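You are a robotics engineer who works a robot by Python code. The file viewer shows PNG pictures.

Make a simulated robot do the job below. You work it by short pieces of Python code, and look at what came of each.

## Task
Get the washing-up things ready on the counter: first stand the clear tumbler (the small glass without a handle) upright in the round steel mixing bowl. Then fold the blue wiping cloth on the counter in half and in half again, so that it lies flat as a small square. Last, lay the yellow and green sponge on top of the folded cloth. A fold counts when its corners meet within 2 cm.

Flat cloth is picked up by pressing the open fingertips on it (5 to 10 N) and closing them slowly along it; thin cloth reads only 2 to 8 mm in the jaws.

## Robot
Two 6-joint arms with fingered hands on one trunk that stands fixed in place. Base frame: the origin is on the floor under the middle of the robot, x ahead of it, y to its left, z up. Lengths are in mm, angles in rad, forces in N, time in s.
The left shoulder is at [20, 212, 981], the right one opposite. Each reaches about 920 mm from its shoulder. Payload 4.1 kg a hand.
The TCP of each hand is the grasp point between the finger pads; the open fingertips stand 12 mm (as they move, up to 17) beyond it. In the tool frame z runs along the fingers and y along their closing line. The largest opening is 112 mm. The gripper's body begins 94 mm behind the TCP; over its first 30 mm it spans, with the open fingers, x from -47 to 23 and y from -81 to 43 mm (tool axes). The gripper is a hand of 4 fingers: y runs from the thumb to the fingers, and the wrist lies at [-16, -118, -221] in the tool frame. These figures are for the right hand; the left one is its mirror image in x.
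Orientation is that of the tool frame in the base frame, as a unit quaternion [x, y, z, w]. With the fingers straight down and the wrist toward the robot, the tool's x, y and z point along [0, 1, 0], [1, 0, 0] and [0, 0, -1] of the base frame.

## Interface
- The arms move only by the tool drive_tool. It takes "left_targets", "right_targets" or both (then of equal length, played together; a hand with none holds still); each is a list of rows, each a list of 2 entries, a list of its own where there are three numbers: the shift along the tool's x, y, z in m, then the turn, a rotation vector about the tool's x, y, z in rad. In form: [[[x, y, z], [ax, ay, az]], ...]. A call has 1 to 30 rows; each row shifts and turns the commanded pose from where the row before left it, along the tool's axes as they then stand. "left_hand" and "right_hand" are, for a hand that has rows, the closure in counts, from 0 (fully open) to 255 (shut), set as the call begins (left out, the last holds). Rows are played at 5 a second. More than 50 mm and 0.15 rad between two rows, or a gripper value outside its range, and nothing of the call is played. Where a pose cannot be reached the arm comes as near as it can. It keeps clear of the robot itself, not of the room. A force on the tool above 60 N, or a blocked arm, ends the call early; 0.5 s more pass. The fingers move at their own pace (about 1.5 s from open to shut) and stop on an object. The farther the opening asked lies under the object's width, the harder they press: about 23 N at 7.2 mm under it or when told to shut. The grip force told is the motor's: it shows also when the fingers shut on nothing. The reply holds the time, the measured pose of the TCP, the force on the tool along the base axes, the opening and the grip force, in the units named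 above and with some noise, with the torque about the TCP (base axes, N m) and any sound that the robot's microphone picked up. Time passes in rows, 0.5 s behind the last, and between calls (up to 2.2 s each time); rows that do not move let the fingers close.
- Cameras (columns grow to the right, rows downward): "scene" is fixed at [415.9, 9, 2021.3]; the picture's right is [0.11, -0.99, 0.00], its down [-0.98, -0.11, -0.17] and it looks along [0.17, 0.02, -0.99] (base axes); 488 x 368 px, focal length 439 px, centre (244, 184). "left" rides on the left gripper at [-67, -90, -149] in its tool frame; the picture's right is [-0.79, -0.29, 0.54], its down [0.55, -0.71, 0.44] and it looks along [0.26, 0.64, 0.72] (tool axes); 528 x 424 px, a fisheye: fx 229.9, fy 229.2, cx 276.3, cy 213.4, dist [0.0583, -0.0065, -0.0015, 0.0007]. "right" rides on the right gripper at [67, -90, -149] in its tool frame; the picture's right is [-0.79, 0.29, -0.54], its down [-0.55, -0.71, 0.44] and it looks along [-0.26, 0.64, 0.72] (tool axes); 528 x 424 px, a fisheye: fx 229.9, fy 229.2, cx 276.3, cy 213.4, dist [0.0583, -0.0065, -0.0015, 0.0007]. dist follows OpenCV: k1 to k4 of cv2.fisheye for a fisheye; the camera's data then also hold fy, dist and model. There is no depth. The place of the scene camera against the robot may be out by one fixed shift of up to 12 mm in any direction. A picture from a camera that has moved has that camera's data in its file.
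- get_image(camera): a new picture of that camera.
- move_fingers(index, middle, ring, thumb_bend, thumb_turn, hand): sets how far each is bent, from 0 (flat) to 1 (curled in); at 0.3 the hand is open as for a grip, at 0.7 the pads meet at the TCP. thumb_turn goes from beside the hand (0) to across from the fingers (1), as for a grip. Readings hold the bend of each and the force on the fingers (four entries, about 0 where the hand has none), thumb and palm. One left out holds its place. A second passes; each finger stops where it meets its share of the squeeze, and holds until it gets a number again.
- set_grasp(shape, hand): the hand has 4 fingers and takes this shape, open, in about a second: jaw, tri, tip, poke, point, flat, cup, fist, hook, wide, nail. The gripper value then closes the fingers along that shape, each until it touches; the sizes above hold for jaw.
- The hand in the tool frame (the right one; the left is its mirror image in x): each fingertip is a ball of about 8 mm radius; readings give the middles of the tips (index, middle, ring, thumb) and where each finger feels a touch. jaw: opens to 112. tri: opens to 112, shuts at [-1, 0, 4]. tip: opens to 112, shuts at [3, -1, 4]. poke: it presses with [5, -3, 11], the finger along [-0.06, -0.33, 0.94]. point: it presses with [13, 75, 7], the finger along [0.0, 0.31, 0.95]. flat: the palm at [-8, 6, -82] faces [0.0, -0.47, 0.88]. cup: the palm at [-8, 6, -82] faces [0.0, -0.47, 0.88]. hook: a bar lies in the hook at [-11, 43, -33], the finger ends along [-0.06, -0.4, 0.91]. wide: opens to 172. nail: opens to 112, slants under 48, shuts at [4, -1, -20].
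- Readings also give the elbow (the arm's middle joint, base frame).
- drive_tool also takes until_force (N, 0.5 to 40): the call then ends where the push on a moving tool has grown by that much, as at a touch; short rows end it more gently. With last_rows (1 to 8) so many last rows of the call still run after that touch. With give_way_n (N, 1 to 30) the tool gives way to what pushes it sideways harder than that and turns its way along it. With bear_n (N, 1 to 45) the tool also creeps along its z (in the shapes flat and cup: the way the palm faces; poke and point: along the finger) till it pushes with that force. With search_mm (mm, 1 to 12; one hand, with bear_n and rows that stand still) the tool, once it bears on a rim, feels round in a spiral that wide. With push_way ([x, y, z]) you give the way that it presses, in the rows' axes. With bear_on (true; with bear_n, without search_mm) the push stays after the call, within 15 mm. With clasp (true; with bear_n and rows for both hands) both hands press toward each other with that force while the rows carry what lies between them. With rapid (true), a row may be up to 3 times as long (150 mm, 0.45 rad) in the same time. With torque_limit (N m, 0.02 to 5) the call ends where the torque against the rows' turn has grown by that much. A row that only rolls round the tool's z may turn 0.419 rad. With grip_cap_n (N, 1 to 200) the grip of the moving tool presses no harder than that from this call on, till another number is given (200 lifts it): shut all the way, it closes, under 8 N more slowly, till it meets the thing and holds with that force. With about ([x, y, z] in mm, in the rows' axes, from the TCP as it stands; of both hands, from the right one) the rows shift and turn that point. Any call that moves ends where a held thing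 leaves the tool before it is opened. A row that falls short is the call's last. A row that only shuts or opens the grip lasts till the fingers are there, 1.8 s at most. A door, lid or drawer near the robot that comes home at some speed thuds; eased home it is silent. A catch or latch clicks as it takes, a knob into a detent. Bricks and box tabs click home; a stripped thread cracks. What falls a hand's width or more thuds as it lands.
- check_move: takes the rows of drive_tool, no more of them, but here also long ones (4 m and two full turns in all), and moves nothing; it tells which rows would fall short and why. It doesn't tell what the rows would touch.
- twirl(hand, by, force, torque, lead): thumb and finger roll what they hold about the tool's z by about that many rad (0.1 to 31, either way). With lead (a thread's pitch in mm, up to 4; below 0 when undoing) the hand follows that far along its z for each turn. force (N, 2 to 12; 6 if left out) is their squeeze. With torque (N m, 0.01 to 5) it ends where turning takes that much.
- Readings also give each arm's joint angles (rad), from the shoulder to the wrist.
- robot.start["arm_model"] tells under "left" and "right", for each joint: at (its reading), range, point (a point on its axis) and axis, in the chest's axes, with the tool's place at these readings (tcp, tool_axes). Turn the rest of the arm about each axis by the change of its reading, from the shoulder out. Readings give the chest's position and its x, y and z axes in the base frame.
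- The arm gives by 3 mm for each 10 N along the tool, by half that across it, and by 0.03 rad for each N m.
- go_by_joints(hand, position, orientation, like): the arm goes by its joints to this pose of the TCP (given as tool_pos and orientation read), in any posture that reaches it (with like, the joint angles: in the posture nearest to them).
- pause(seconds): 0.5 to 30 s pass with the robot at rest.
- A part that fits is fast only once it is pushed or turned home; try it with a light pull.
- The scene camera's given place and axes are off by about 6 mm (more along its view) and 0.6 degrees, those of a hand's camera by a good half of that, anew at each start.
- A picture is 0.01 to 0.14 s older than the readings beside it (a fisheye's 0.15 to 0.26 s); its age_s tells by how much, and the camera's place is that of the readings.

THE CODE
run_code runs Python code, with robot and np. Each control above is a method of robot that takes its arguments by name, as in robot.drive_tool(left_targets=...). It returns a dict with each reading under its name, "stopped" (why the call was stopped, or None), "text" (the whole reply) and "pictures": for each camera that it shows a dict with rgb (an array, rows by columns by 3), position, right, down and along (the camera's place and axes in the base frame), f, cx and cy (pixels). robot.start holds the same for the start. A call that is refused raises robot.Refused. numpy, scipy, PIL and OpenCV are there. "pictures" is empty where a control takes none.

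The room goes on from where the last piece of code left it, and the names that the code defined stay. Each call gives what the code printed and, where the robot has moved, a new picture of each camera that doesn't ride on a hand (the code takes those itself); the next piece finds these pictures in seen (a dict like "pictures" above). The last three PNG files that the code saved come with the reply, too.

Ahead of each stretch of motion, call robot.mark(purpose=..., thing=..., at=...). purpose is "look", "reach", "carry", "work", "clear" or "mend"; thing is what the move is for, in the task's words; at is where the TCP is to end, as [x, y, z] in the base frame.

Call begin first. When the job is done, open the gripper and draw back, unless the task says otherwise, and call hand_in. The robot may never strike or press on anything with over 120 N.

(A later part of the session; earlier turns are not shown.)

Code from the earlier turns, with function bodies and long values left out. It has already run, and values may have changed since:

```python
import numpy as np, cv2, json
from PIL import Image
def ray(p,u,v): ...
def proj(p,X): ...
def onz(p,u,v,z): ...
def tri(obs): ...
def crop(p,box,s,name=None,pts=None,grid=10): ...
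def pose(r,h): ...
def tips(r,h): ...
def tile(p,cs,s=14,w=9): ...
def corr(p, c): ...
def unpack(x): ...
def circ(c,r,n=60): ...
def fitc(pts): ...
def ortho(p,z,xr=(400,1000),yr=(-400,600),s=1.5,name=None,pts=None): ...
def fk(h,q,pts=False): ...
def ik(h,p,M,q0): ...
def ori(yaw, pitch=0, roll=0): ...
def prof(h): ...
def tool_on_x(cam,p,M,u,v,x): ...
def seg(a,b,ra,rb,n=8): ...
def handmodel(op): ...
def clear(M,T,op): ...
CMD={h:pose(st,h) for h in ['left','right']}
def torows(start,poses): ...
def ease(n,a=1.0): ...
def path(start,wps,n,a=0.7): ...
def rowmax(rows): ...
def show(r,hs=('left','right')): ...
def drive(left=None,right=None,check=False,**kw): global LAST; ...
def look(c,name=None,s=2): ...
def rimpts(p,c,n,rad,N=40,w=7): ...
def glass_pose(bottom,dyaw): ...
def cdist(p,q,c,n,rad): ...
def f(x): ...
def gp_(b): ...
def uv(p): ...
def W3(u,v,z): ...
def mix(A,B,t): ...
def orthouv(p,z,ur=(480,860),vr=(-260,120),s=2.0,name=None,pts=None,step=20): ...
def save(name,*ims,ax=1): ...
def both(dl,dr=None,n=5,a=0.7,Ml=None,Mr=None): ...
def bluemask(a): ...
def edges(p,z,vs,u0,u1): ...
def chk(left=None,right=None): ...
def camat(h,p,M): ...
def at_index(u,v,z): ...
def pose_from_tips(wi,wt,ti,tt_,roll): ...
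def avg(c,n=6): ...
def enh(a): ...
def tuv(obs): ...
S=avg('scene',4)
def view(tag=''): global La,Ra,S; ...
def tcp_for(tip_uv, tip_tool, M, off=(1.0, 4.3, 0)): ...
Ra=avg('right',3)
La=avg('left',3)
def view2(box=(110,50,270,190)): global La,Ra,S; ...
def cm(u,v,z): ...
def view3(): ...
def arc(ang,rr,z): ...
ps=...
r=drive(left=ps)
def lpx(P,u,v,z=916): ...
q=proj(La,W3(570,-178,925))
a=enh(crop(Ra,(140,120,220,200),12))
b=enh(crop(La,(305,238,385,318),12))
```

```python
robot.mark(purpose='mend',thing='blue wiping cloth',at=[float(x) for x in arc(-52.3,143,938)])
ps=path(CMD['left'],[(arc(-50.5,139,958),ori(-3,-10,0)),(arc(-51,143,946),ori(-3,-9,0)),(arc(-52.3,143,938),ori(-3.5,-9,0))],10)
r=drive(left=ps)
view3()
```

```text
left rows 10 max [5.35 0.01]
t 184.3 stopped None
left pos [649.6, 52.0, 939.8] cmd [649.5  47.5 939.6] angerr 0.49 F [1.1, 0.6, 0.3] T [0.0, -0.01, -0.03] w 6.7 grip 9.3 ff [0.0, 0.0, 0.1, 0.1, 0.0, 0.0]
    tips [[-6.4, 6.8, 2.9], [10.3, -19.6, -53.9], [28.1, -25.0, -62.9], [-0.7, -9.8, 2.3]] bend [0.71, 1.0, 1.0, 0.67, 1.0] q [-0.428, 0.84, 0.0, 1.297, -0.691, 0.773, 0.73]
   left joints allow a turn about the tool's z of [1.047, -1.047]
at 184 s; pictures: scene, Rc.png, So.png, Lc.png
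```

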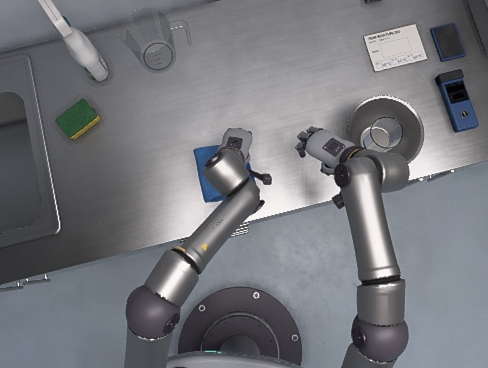

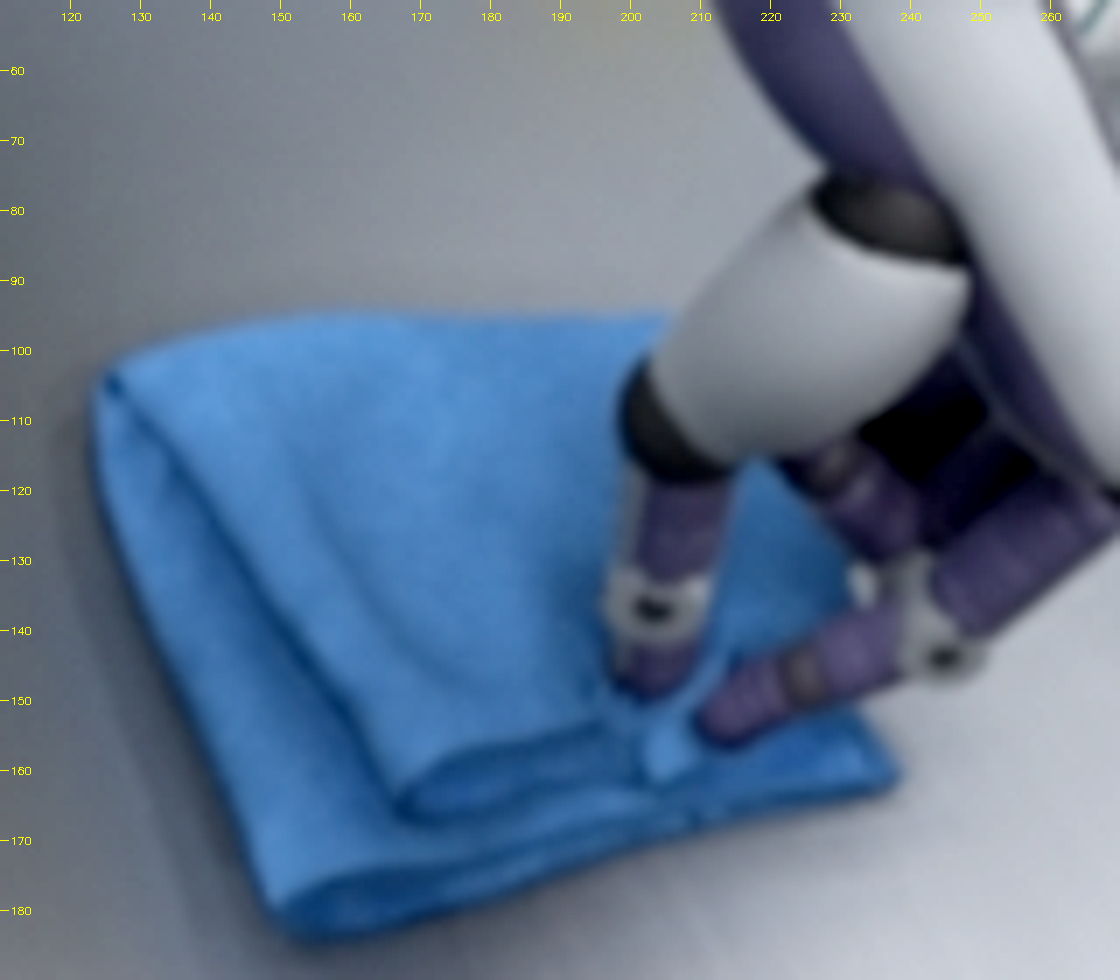

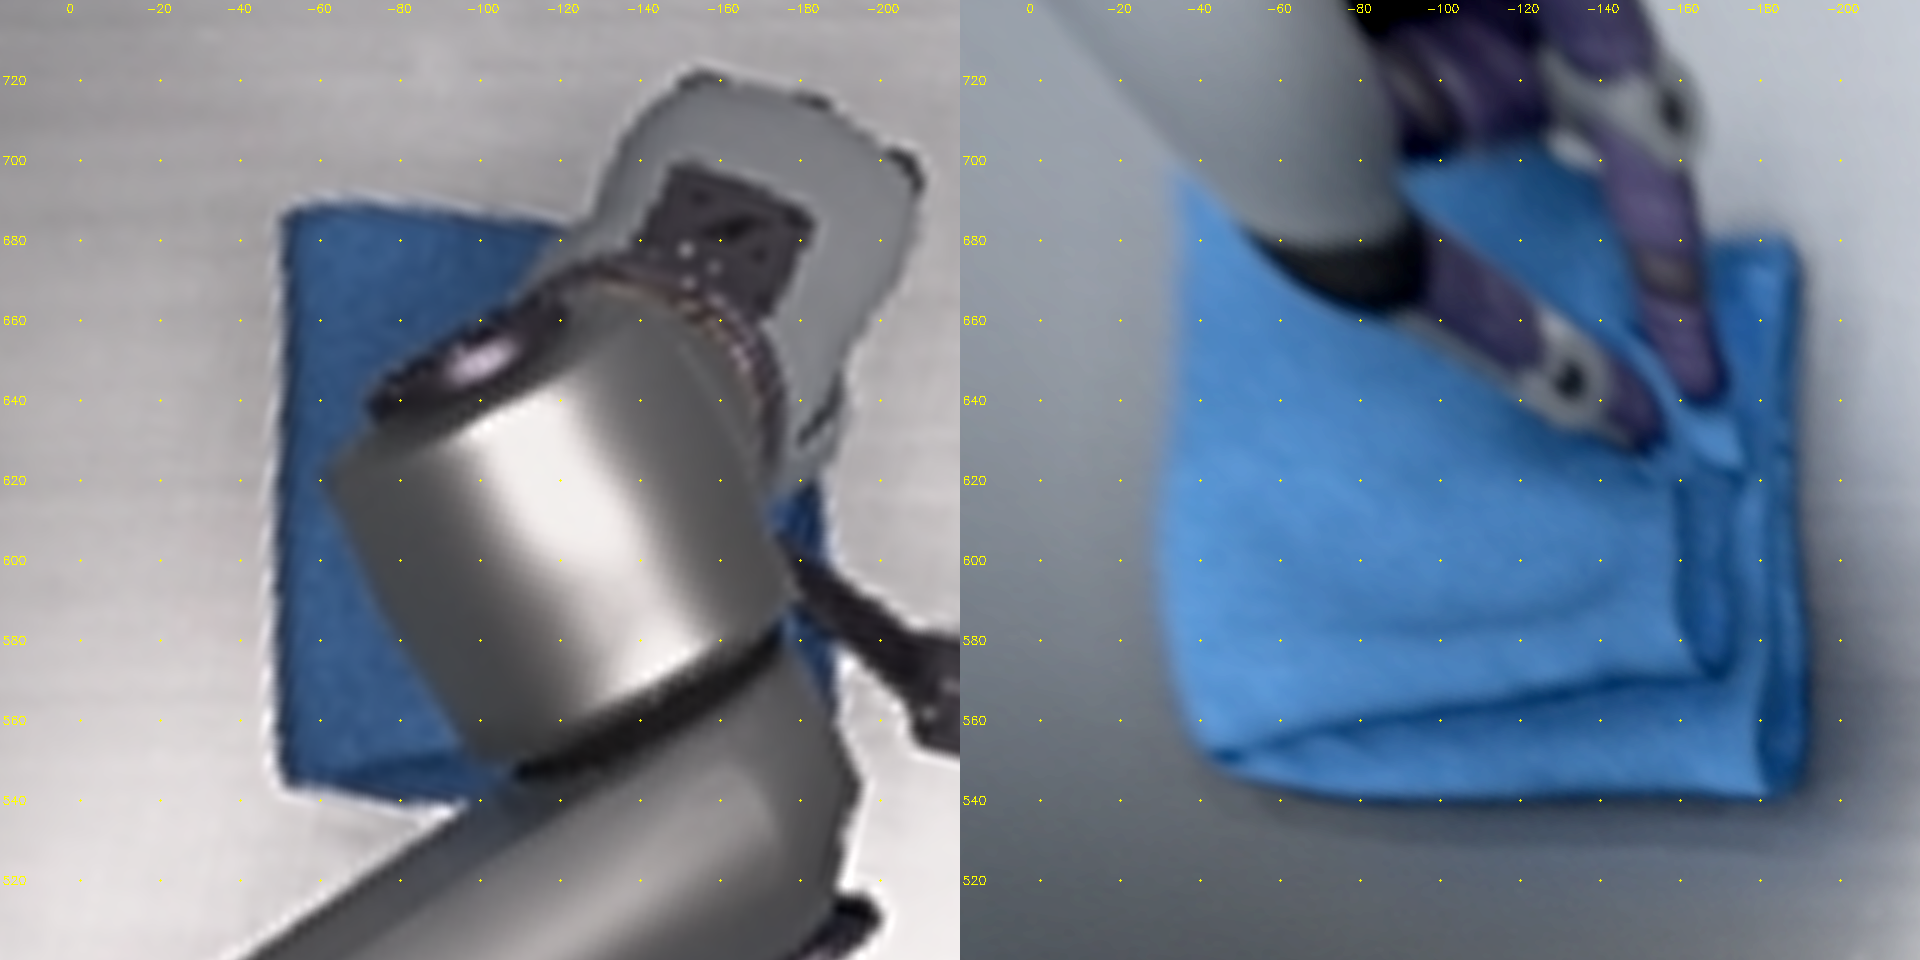

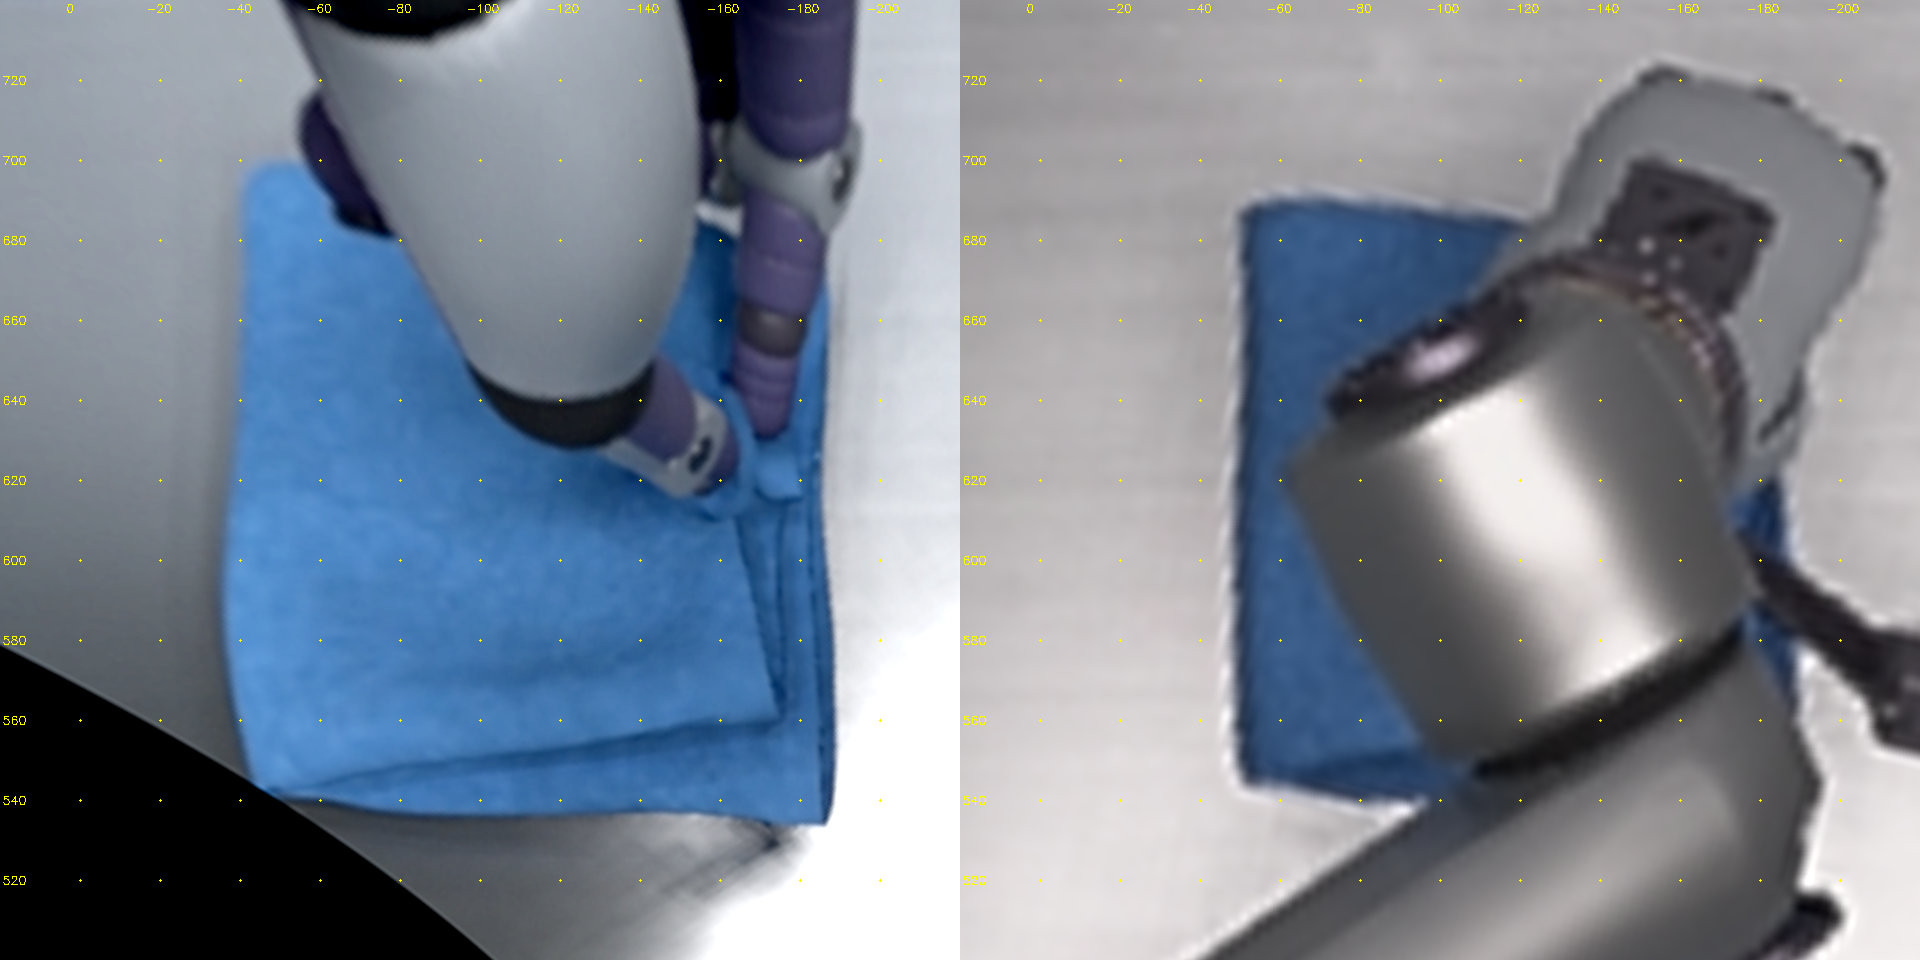

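```python
robot.mark(purpose='mend',thing='blue wiping cloth',at=[float(x) for x in cm(570,-163,968)])
r=robot.move_fingers(index=0.585,hand='left'); show(r,['left']); print(uv(tips(r,'left')))
Rb=avg('right',3)
ps=path(CMD['left'],[(cm(629,-166,956),ori(-2,-9,0)),(cm(610,-165,972),ori(10,-9,0)),(cm(570,-163,968),ori(30,-9,0))],11)
r=drive(left=ps,check=True)
r=drive(left=ps)
view3()
Image.fromarray(np.concatenate([enh(crop(Rb,(130,100,260,190),7)),enh(crop(Ra,(130,100,260,190),7))],1)).save('Rc.png')
```

```text
t 185.6 stopped None
left pos [649.3, 51.8, 939.3] cmd [649.5  47.5 939.6] angerr 0.18 F [-0.5, 0.4, 0.3] T [0.02, -0.01, -0.03] w 7.5 grip 0.0 ff [0.0, 0.0, 0.0, 0.1, 0.0, 0.0]
    tips [[-8.2, 19.4, 3.5], [10.6, -18.8, -54.2], [28.1, -25.0, -62.9], [-1.3, -2.7, -0.1]] bend [0.62, 1.0, 1.0, 0.75, 1.0] q [-0.428, 0.84, 0.0, 1.299, -0.691, 0.773, 0.731]
   left_mean force [-0.2, -0.02, 0.79]
   right_mean force [0.03, -0.25, 0.06]
[[ 643.63 -181.6   932.86]
 [ 624.31 -153.05  995.74]
 [ 626.68 -135.06 1005.29]
 [ 626.69 -166.98  939.81]]
left rows 11 max [9.72 0.08]
every row is in reach
left fingertips at the last pose, as now bent (base frame): [[612.0, 37.0, 961.0], [577.0, 40.0, 1024.0], [565.0, 53.0, 1034.0], [590.0, 33.0, 968.0]]
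left rows 11 max [9.72 0.08]
t 186.9 stopped stopped in row 5 (left hand): the held thing left the tool; the commanded pose is now the measured one
left pos [647.8, 51.6, 961.1] cmd [592.4  30.7 969.6] angerr 29.66 F [0.2, 0.2, 0.1] T [0.01, 0.02, 0.0] w 12.6 grip 0.0 ff [0.0, 0.0, 0.0, 0.1, 0.0, 0.0]
    tips [[-8.2, 23.4, 4.1], [10.6, -18.8, -54.2], [28.1, -25.0, -62.9], [-2.4, -2.2, -0.4]] bend [0.58, 1.0, 1.0, 0.76, 1.0] q [-0.452, 0.827, 0.0, 1.251, -0.689, 0.85, 0.782]
   left joints allow a turn about the tool's z of [1.047, -0.873]
   stopped in row 5 (left hand) the held thing left the tool; the commanded pose is now the measured one
at 187 s; pictures: scene, So.png, Lc.png, Rc.png
```

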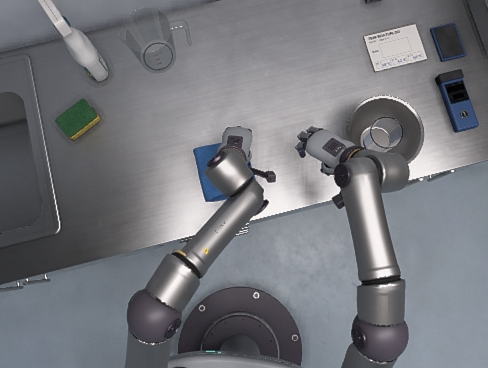

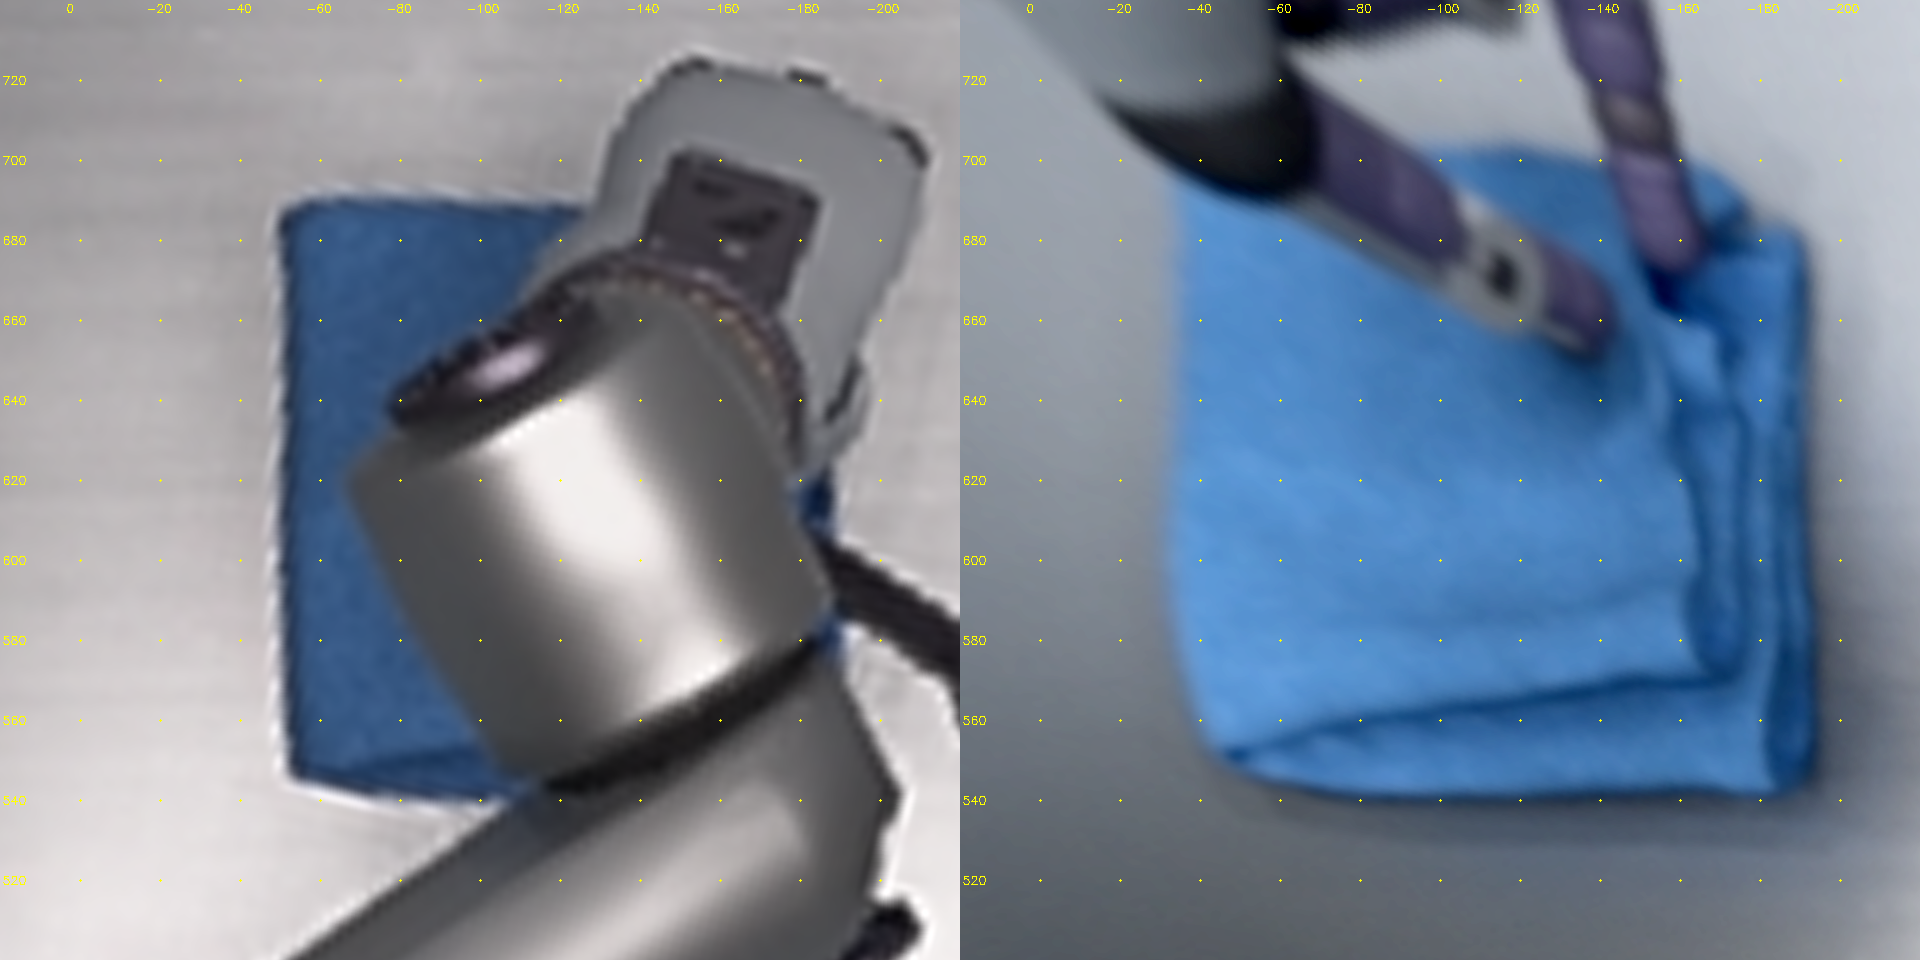

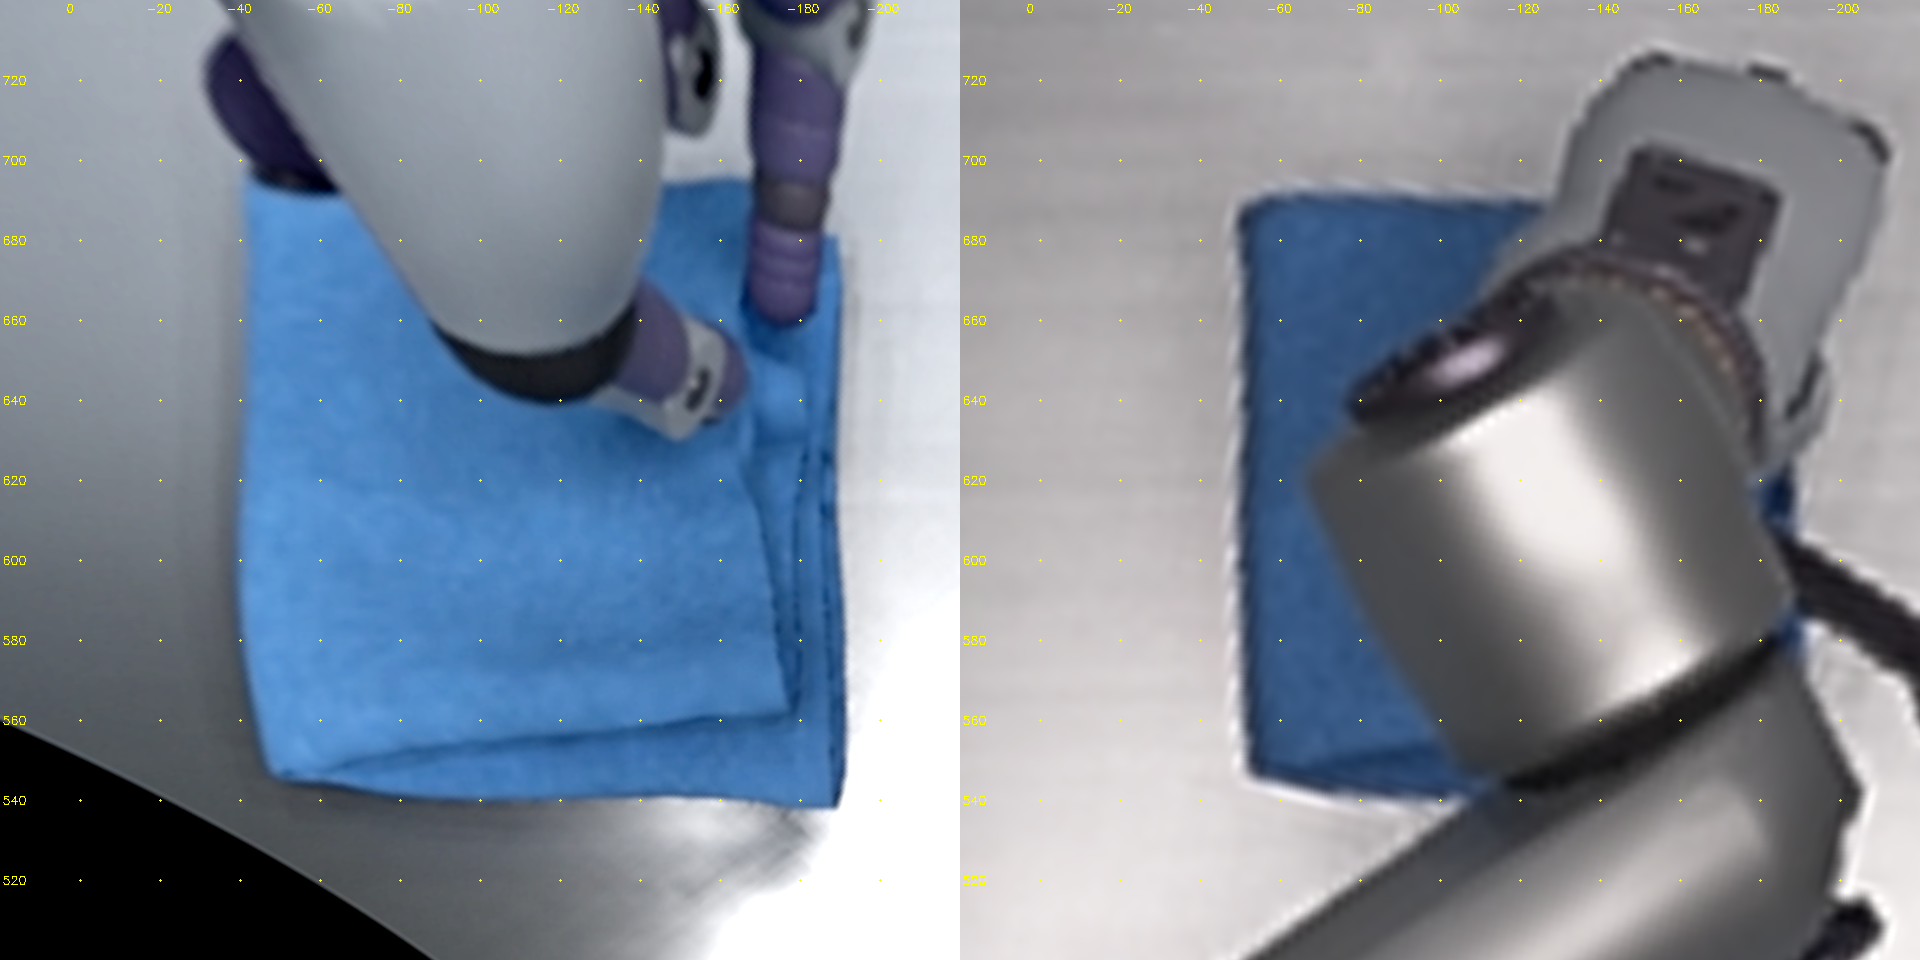

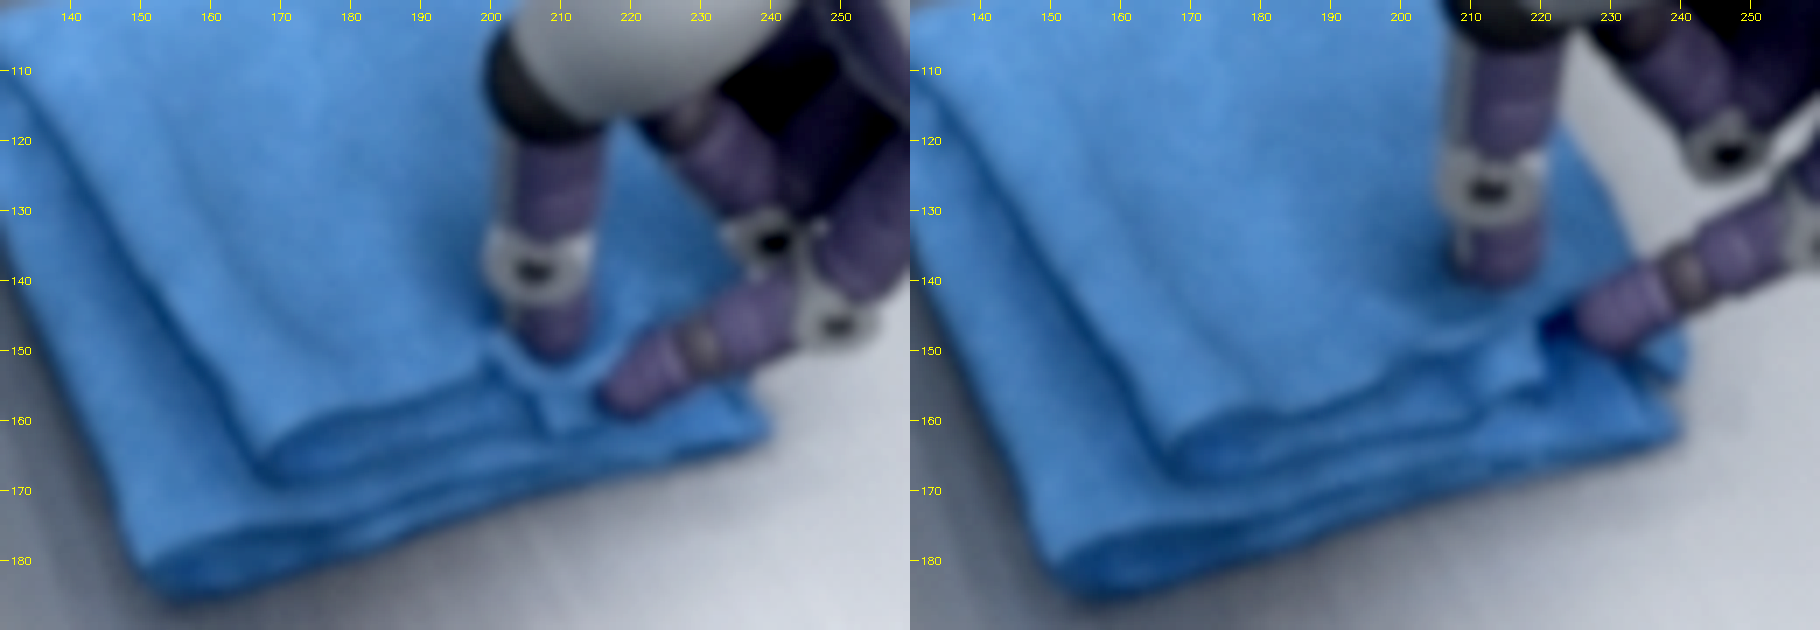

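```python
CMD['left']=pose(r,'left'); print(CMD['left'][0])
robot.mark(purpose='mend',thing='blue wiping cloth',at=[float(x) for x in cm(570,-166,970)])
ps=path(CMD['left'],[(cm(605,-166,973),ori(12,-9,0)),(cm(570,-166,970),ori(30,-9,0))],9)
r=drive(left=ps,left_hand=170)
print(uv(tips(r,'left')))
view3()
```

```text
[647.8  51.6 961.1]
left rows 9 max [9.15 0.08]
t 188.9 stopped None
left pos [592.3, 26.9, 973.7] cmd [593.4  27.9 971.6] angerr 0.25 F [0.6, 0.1, -0.1] T [0.01, 0.02, 0.01] w 36.8 grip 0.0 ff [0.1, 0.0, 0.0, 0.0, 0.0, 0.0]
    tips [[-7.4, 25.0, 3.5], [12.1, -15.8, -35.5], [27.6, -21.5, -44.7], [0.5, -26.6, 3.6]] bend [0.58, 0.91, 0.93, 0.58, 1.0] q [-0.583, 0.778, 0.0, 1.415, -0.848, 1.068, 1.503]
   left joints allow a turn about the tool's z of [2.094, -0.698]
[[ 592.68 -174.25  966.27]
 [ 555.62 -161.19 1011.24]
 [ 548.69 -146.69 1021.19]
 [ 541.13 -175.78  974.39]]
at 189 s; pictures: scene, Rc.png, So.png, Lc.png
```

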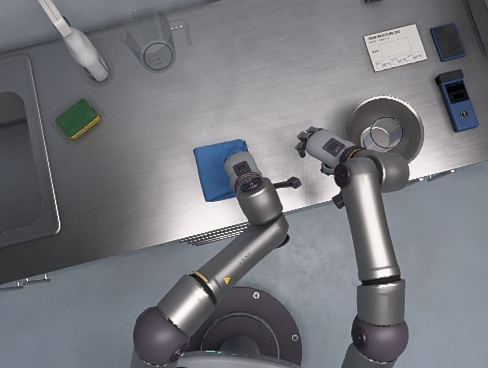

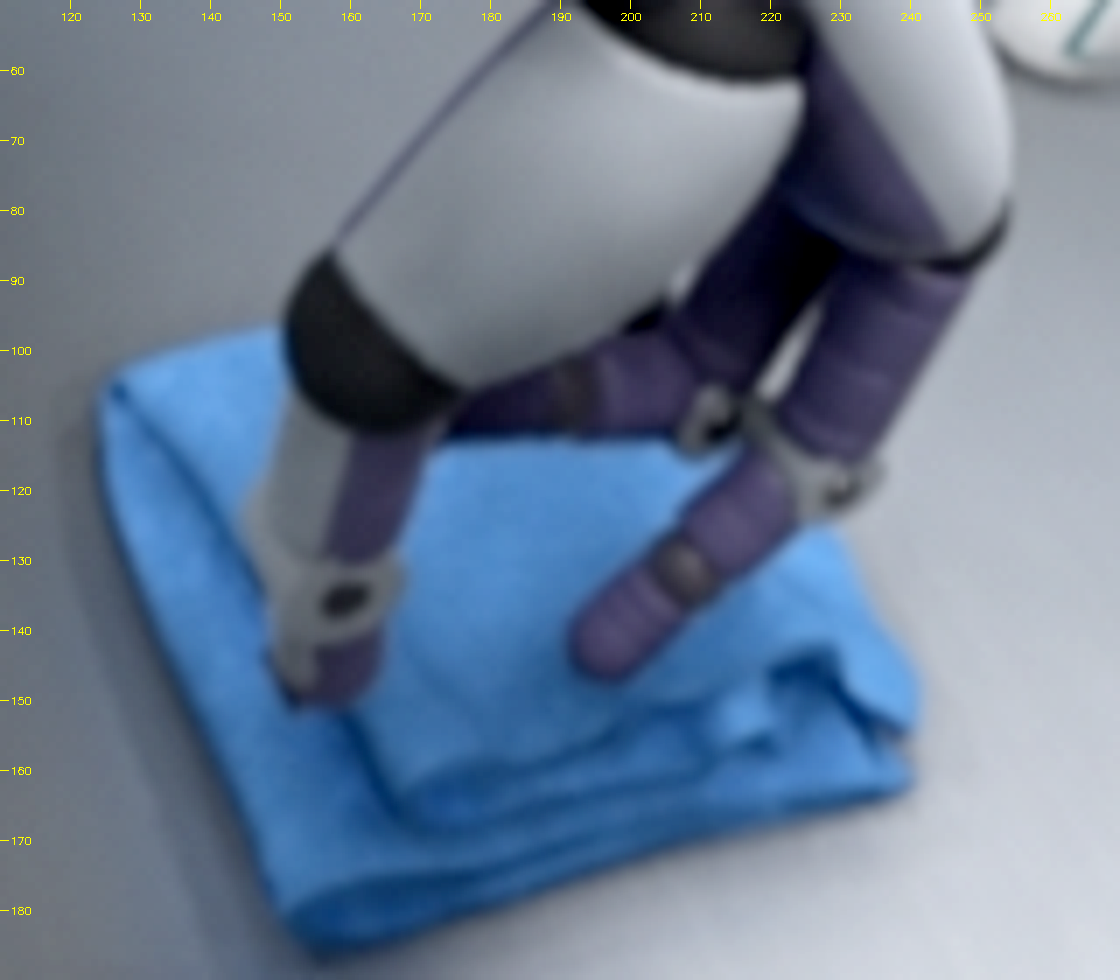

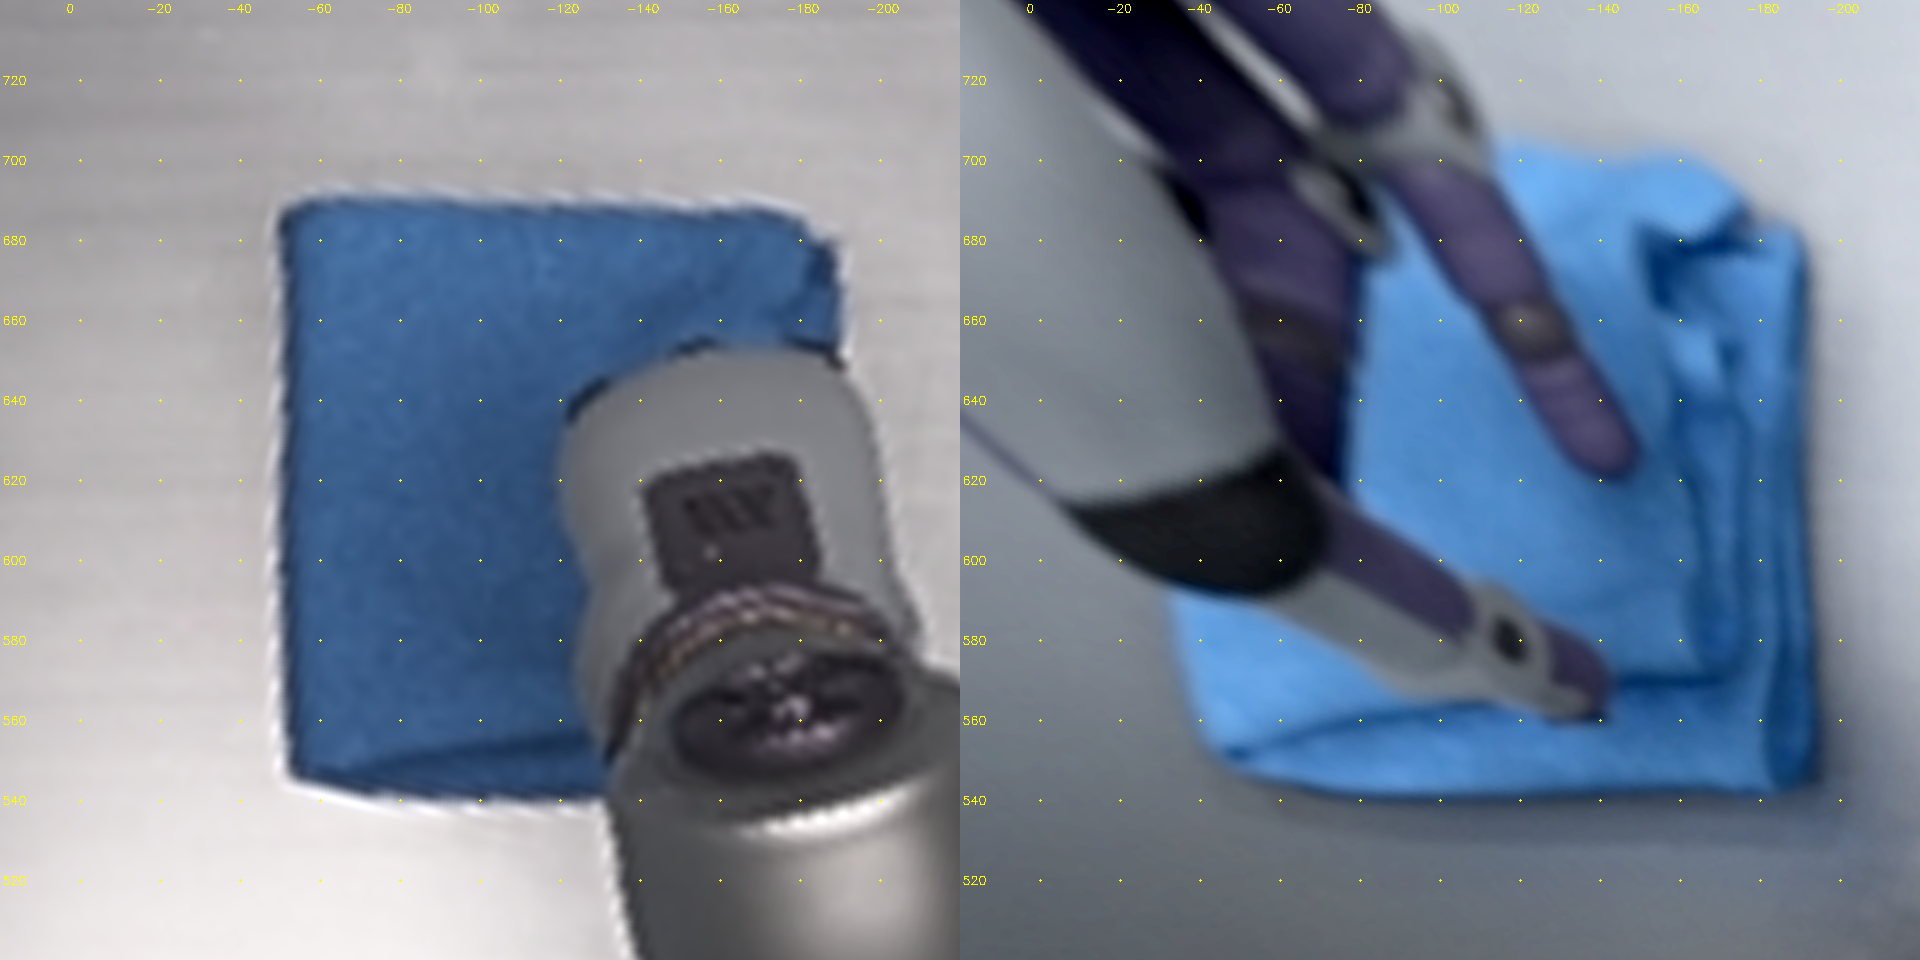

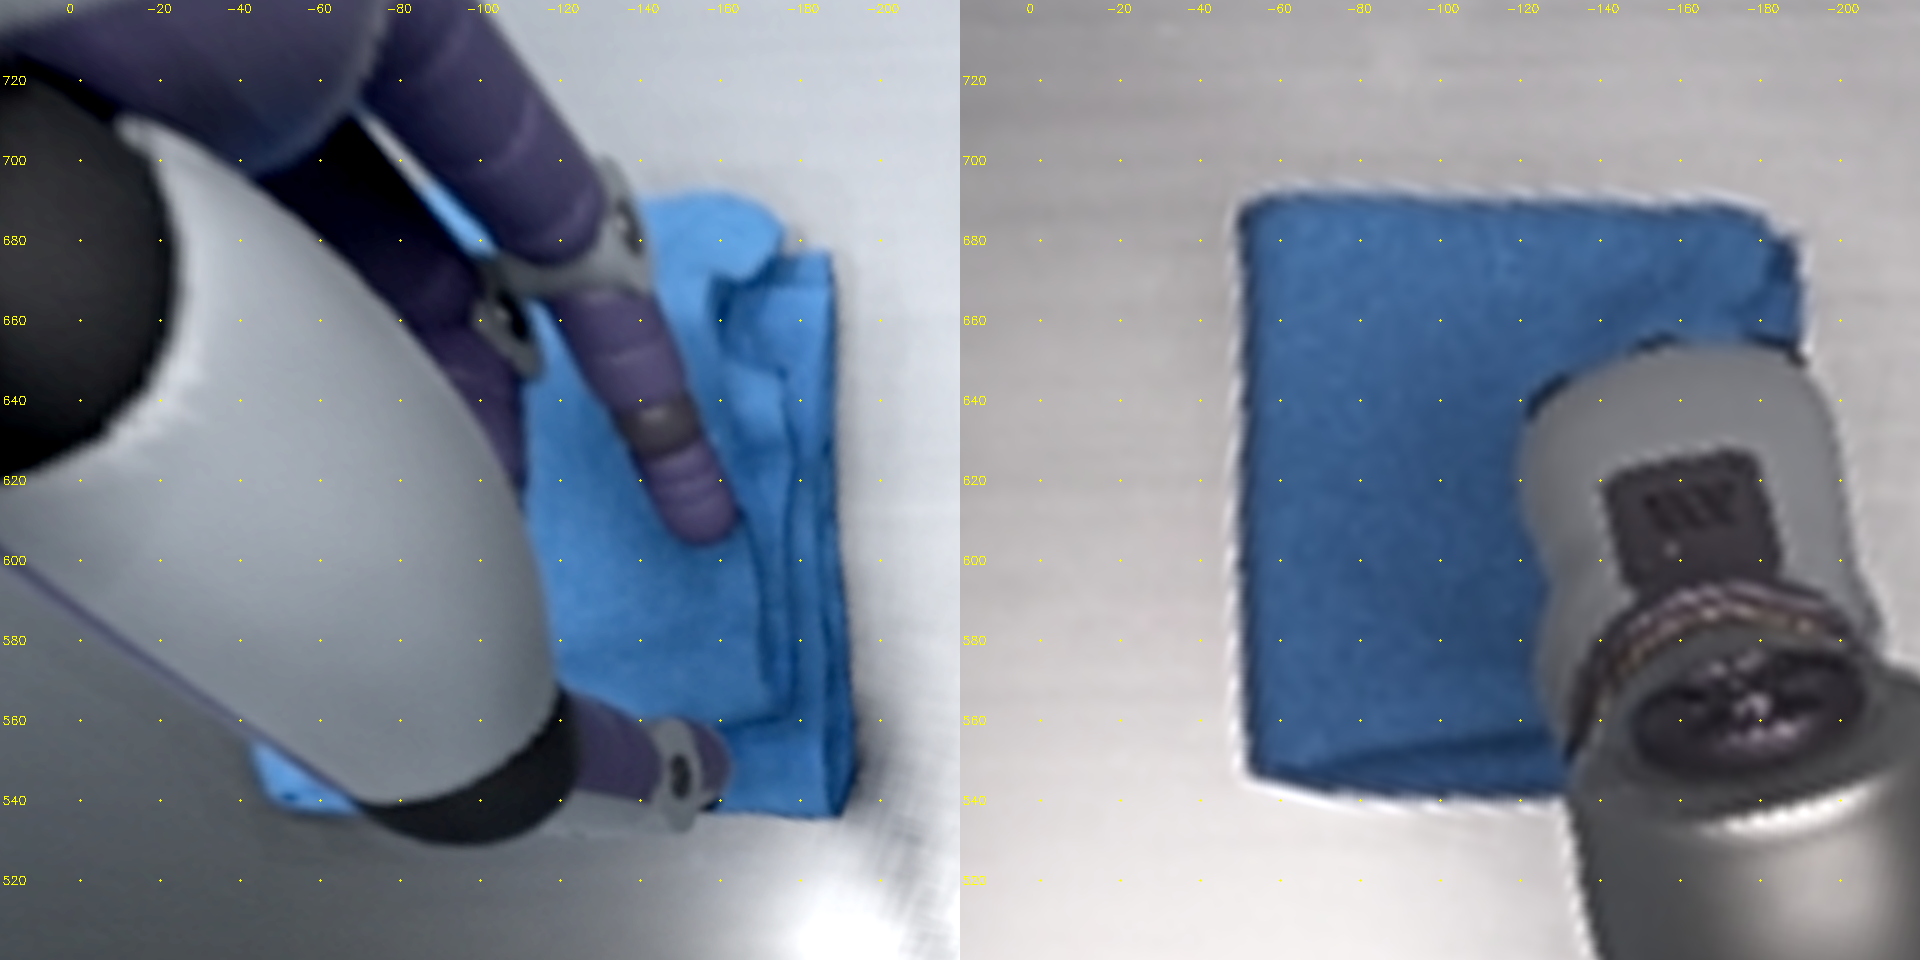

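```python
Ra=avg('right',8); La=avg('left',8)
q=proj(La,W3(660,-172,925)); print(q, uv(La['position']))
x0,y0=int(q[0])-30,int(q[1])-30
a=enh(crop(Ra,(195,120,255,180),16)); b=enh(crop(La,(x0,y0,x0+60,y0+60),16)); save('Rc.png',a,b)
q=proj(La,W3(570,-178,925)); x1,y1=int(q[0])-40,int(q[1])-40
a=enh(crop(Ra,(140,120,220,200),12)); b=enh(crop(La,(x1,y1,x1+80,y1+80),12)); save('Lc.png',a,b)
```

```text
[279.75 193.49] [ 518.35 -250.4  1134.66]
at 189 s; pictures: Rc.png, Lc.png
```

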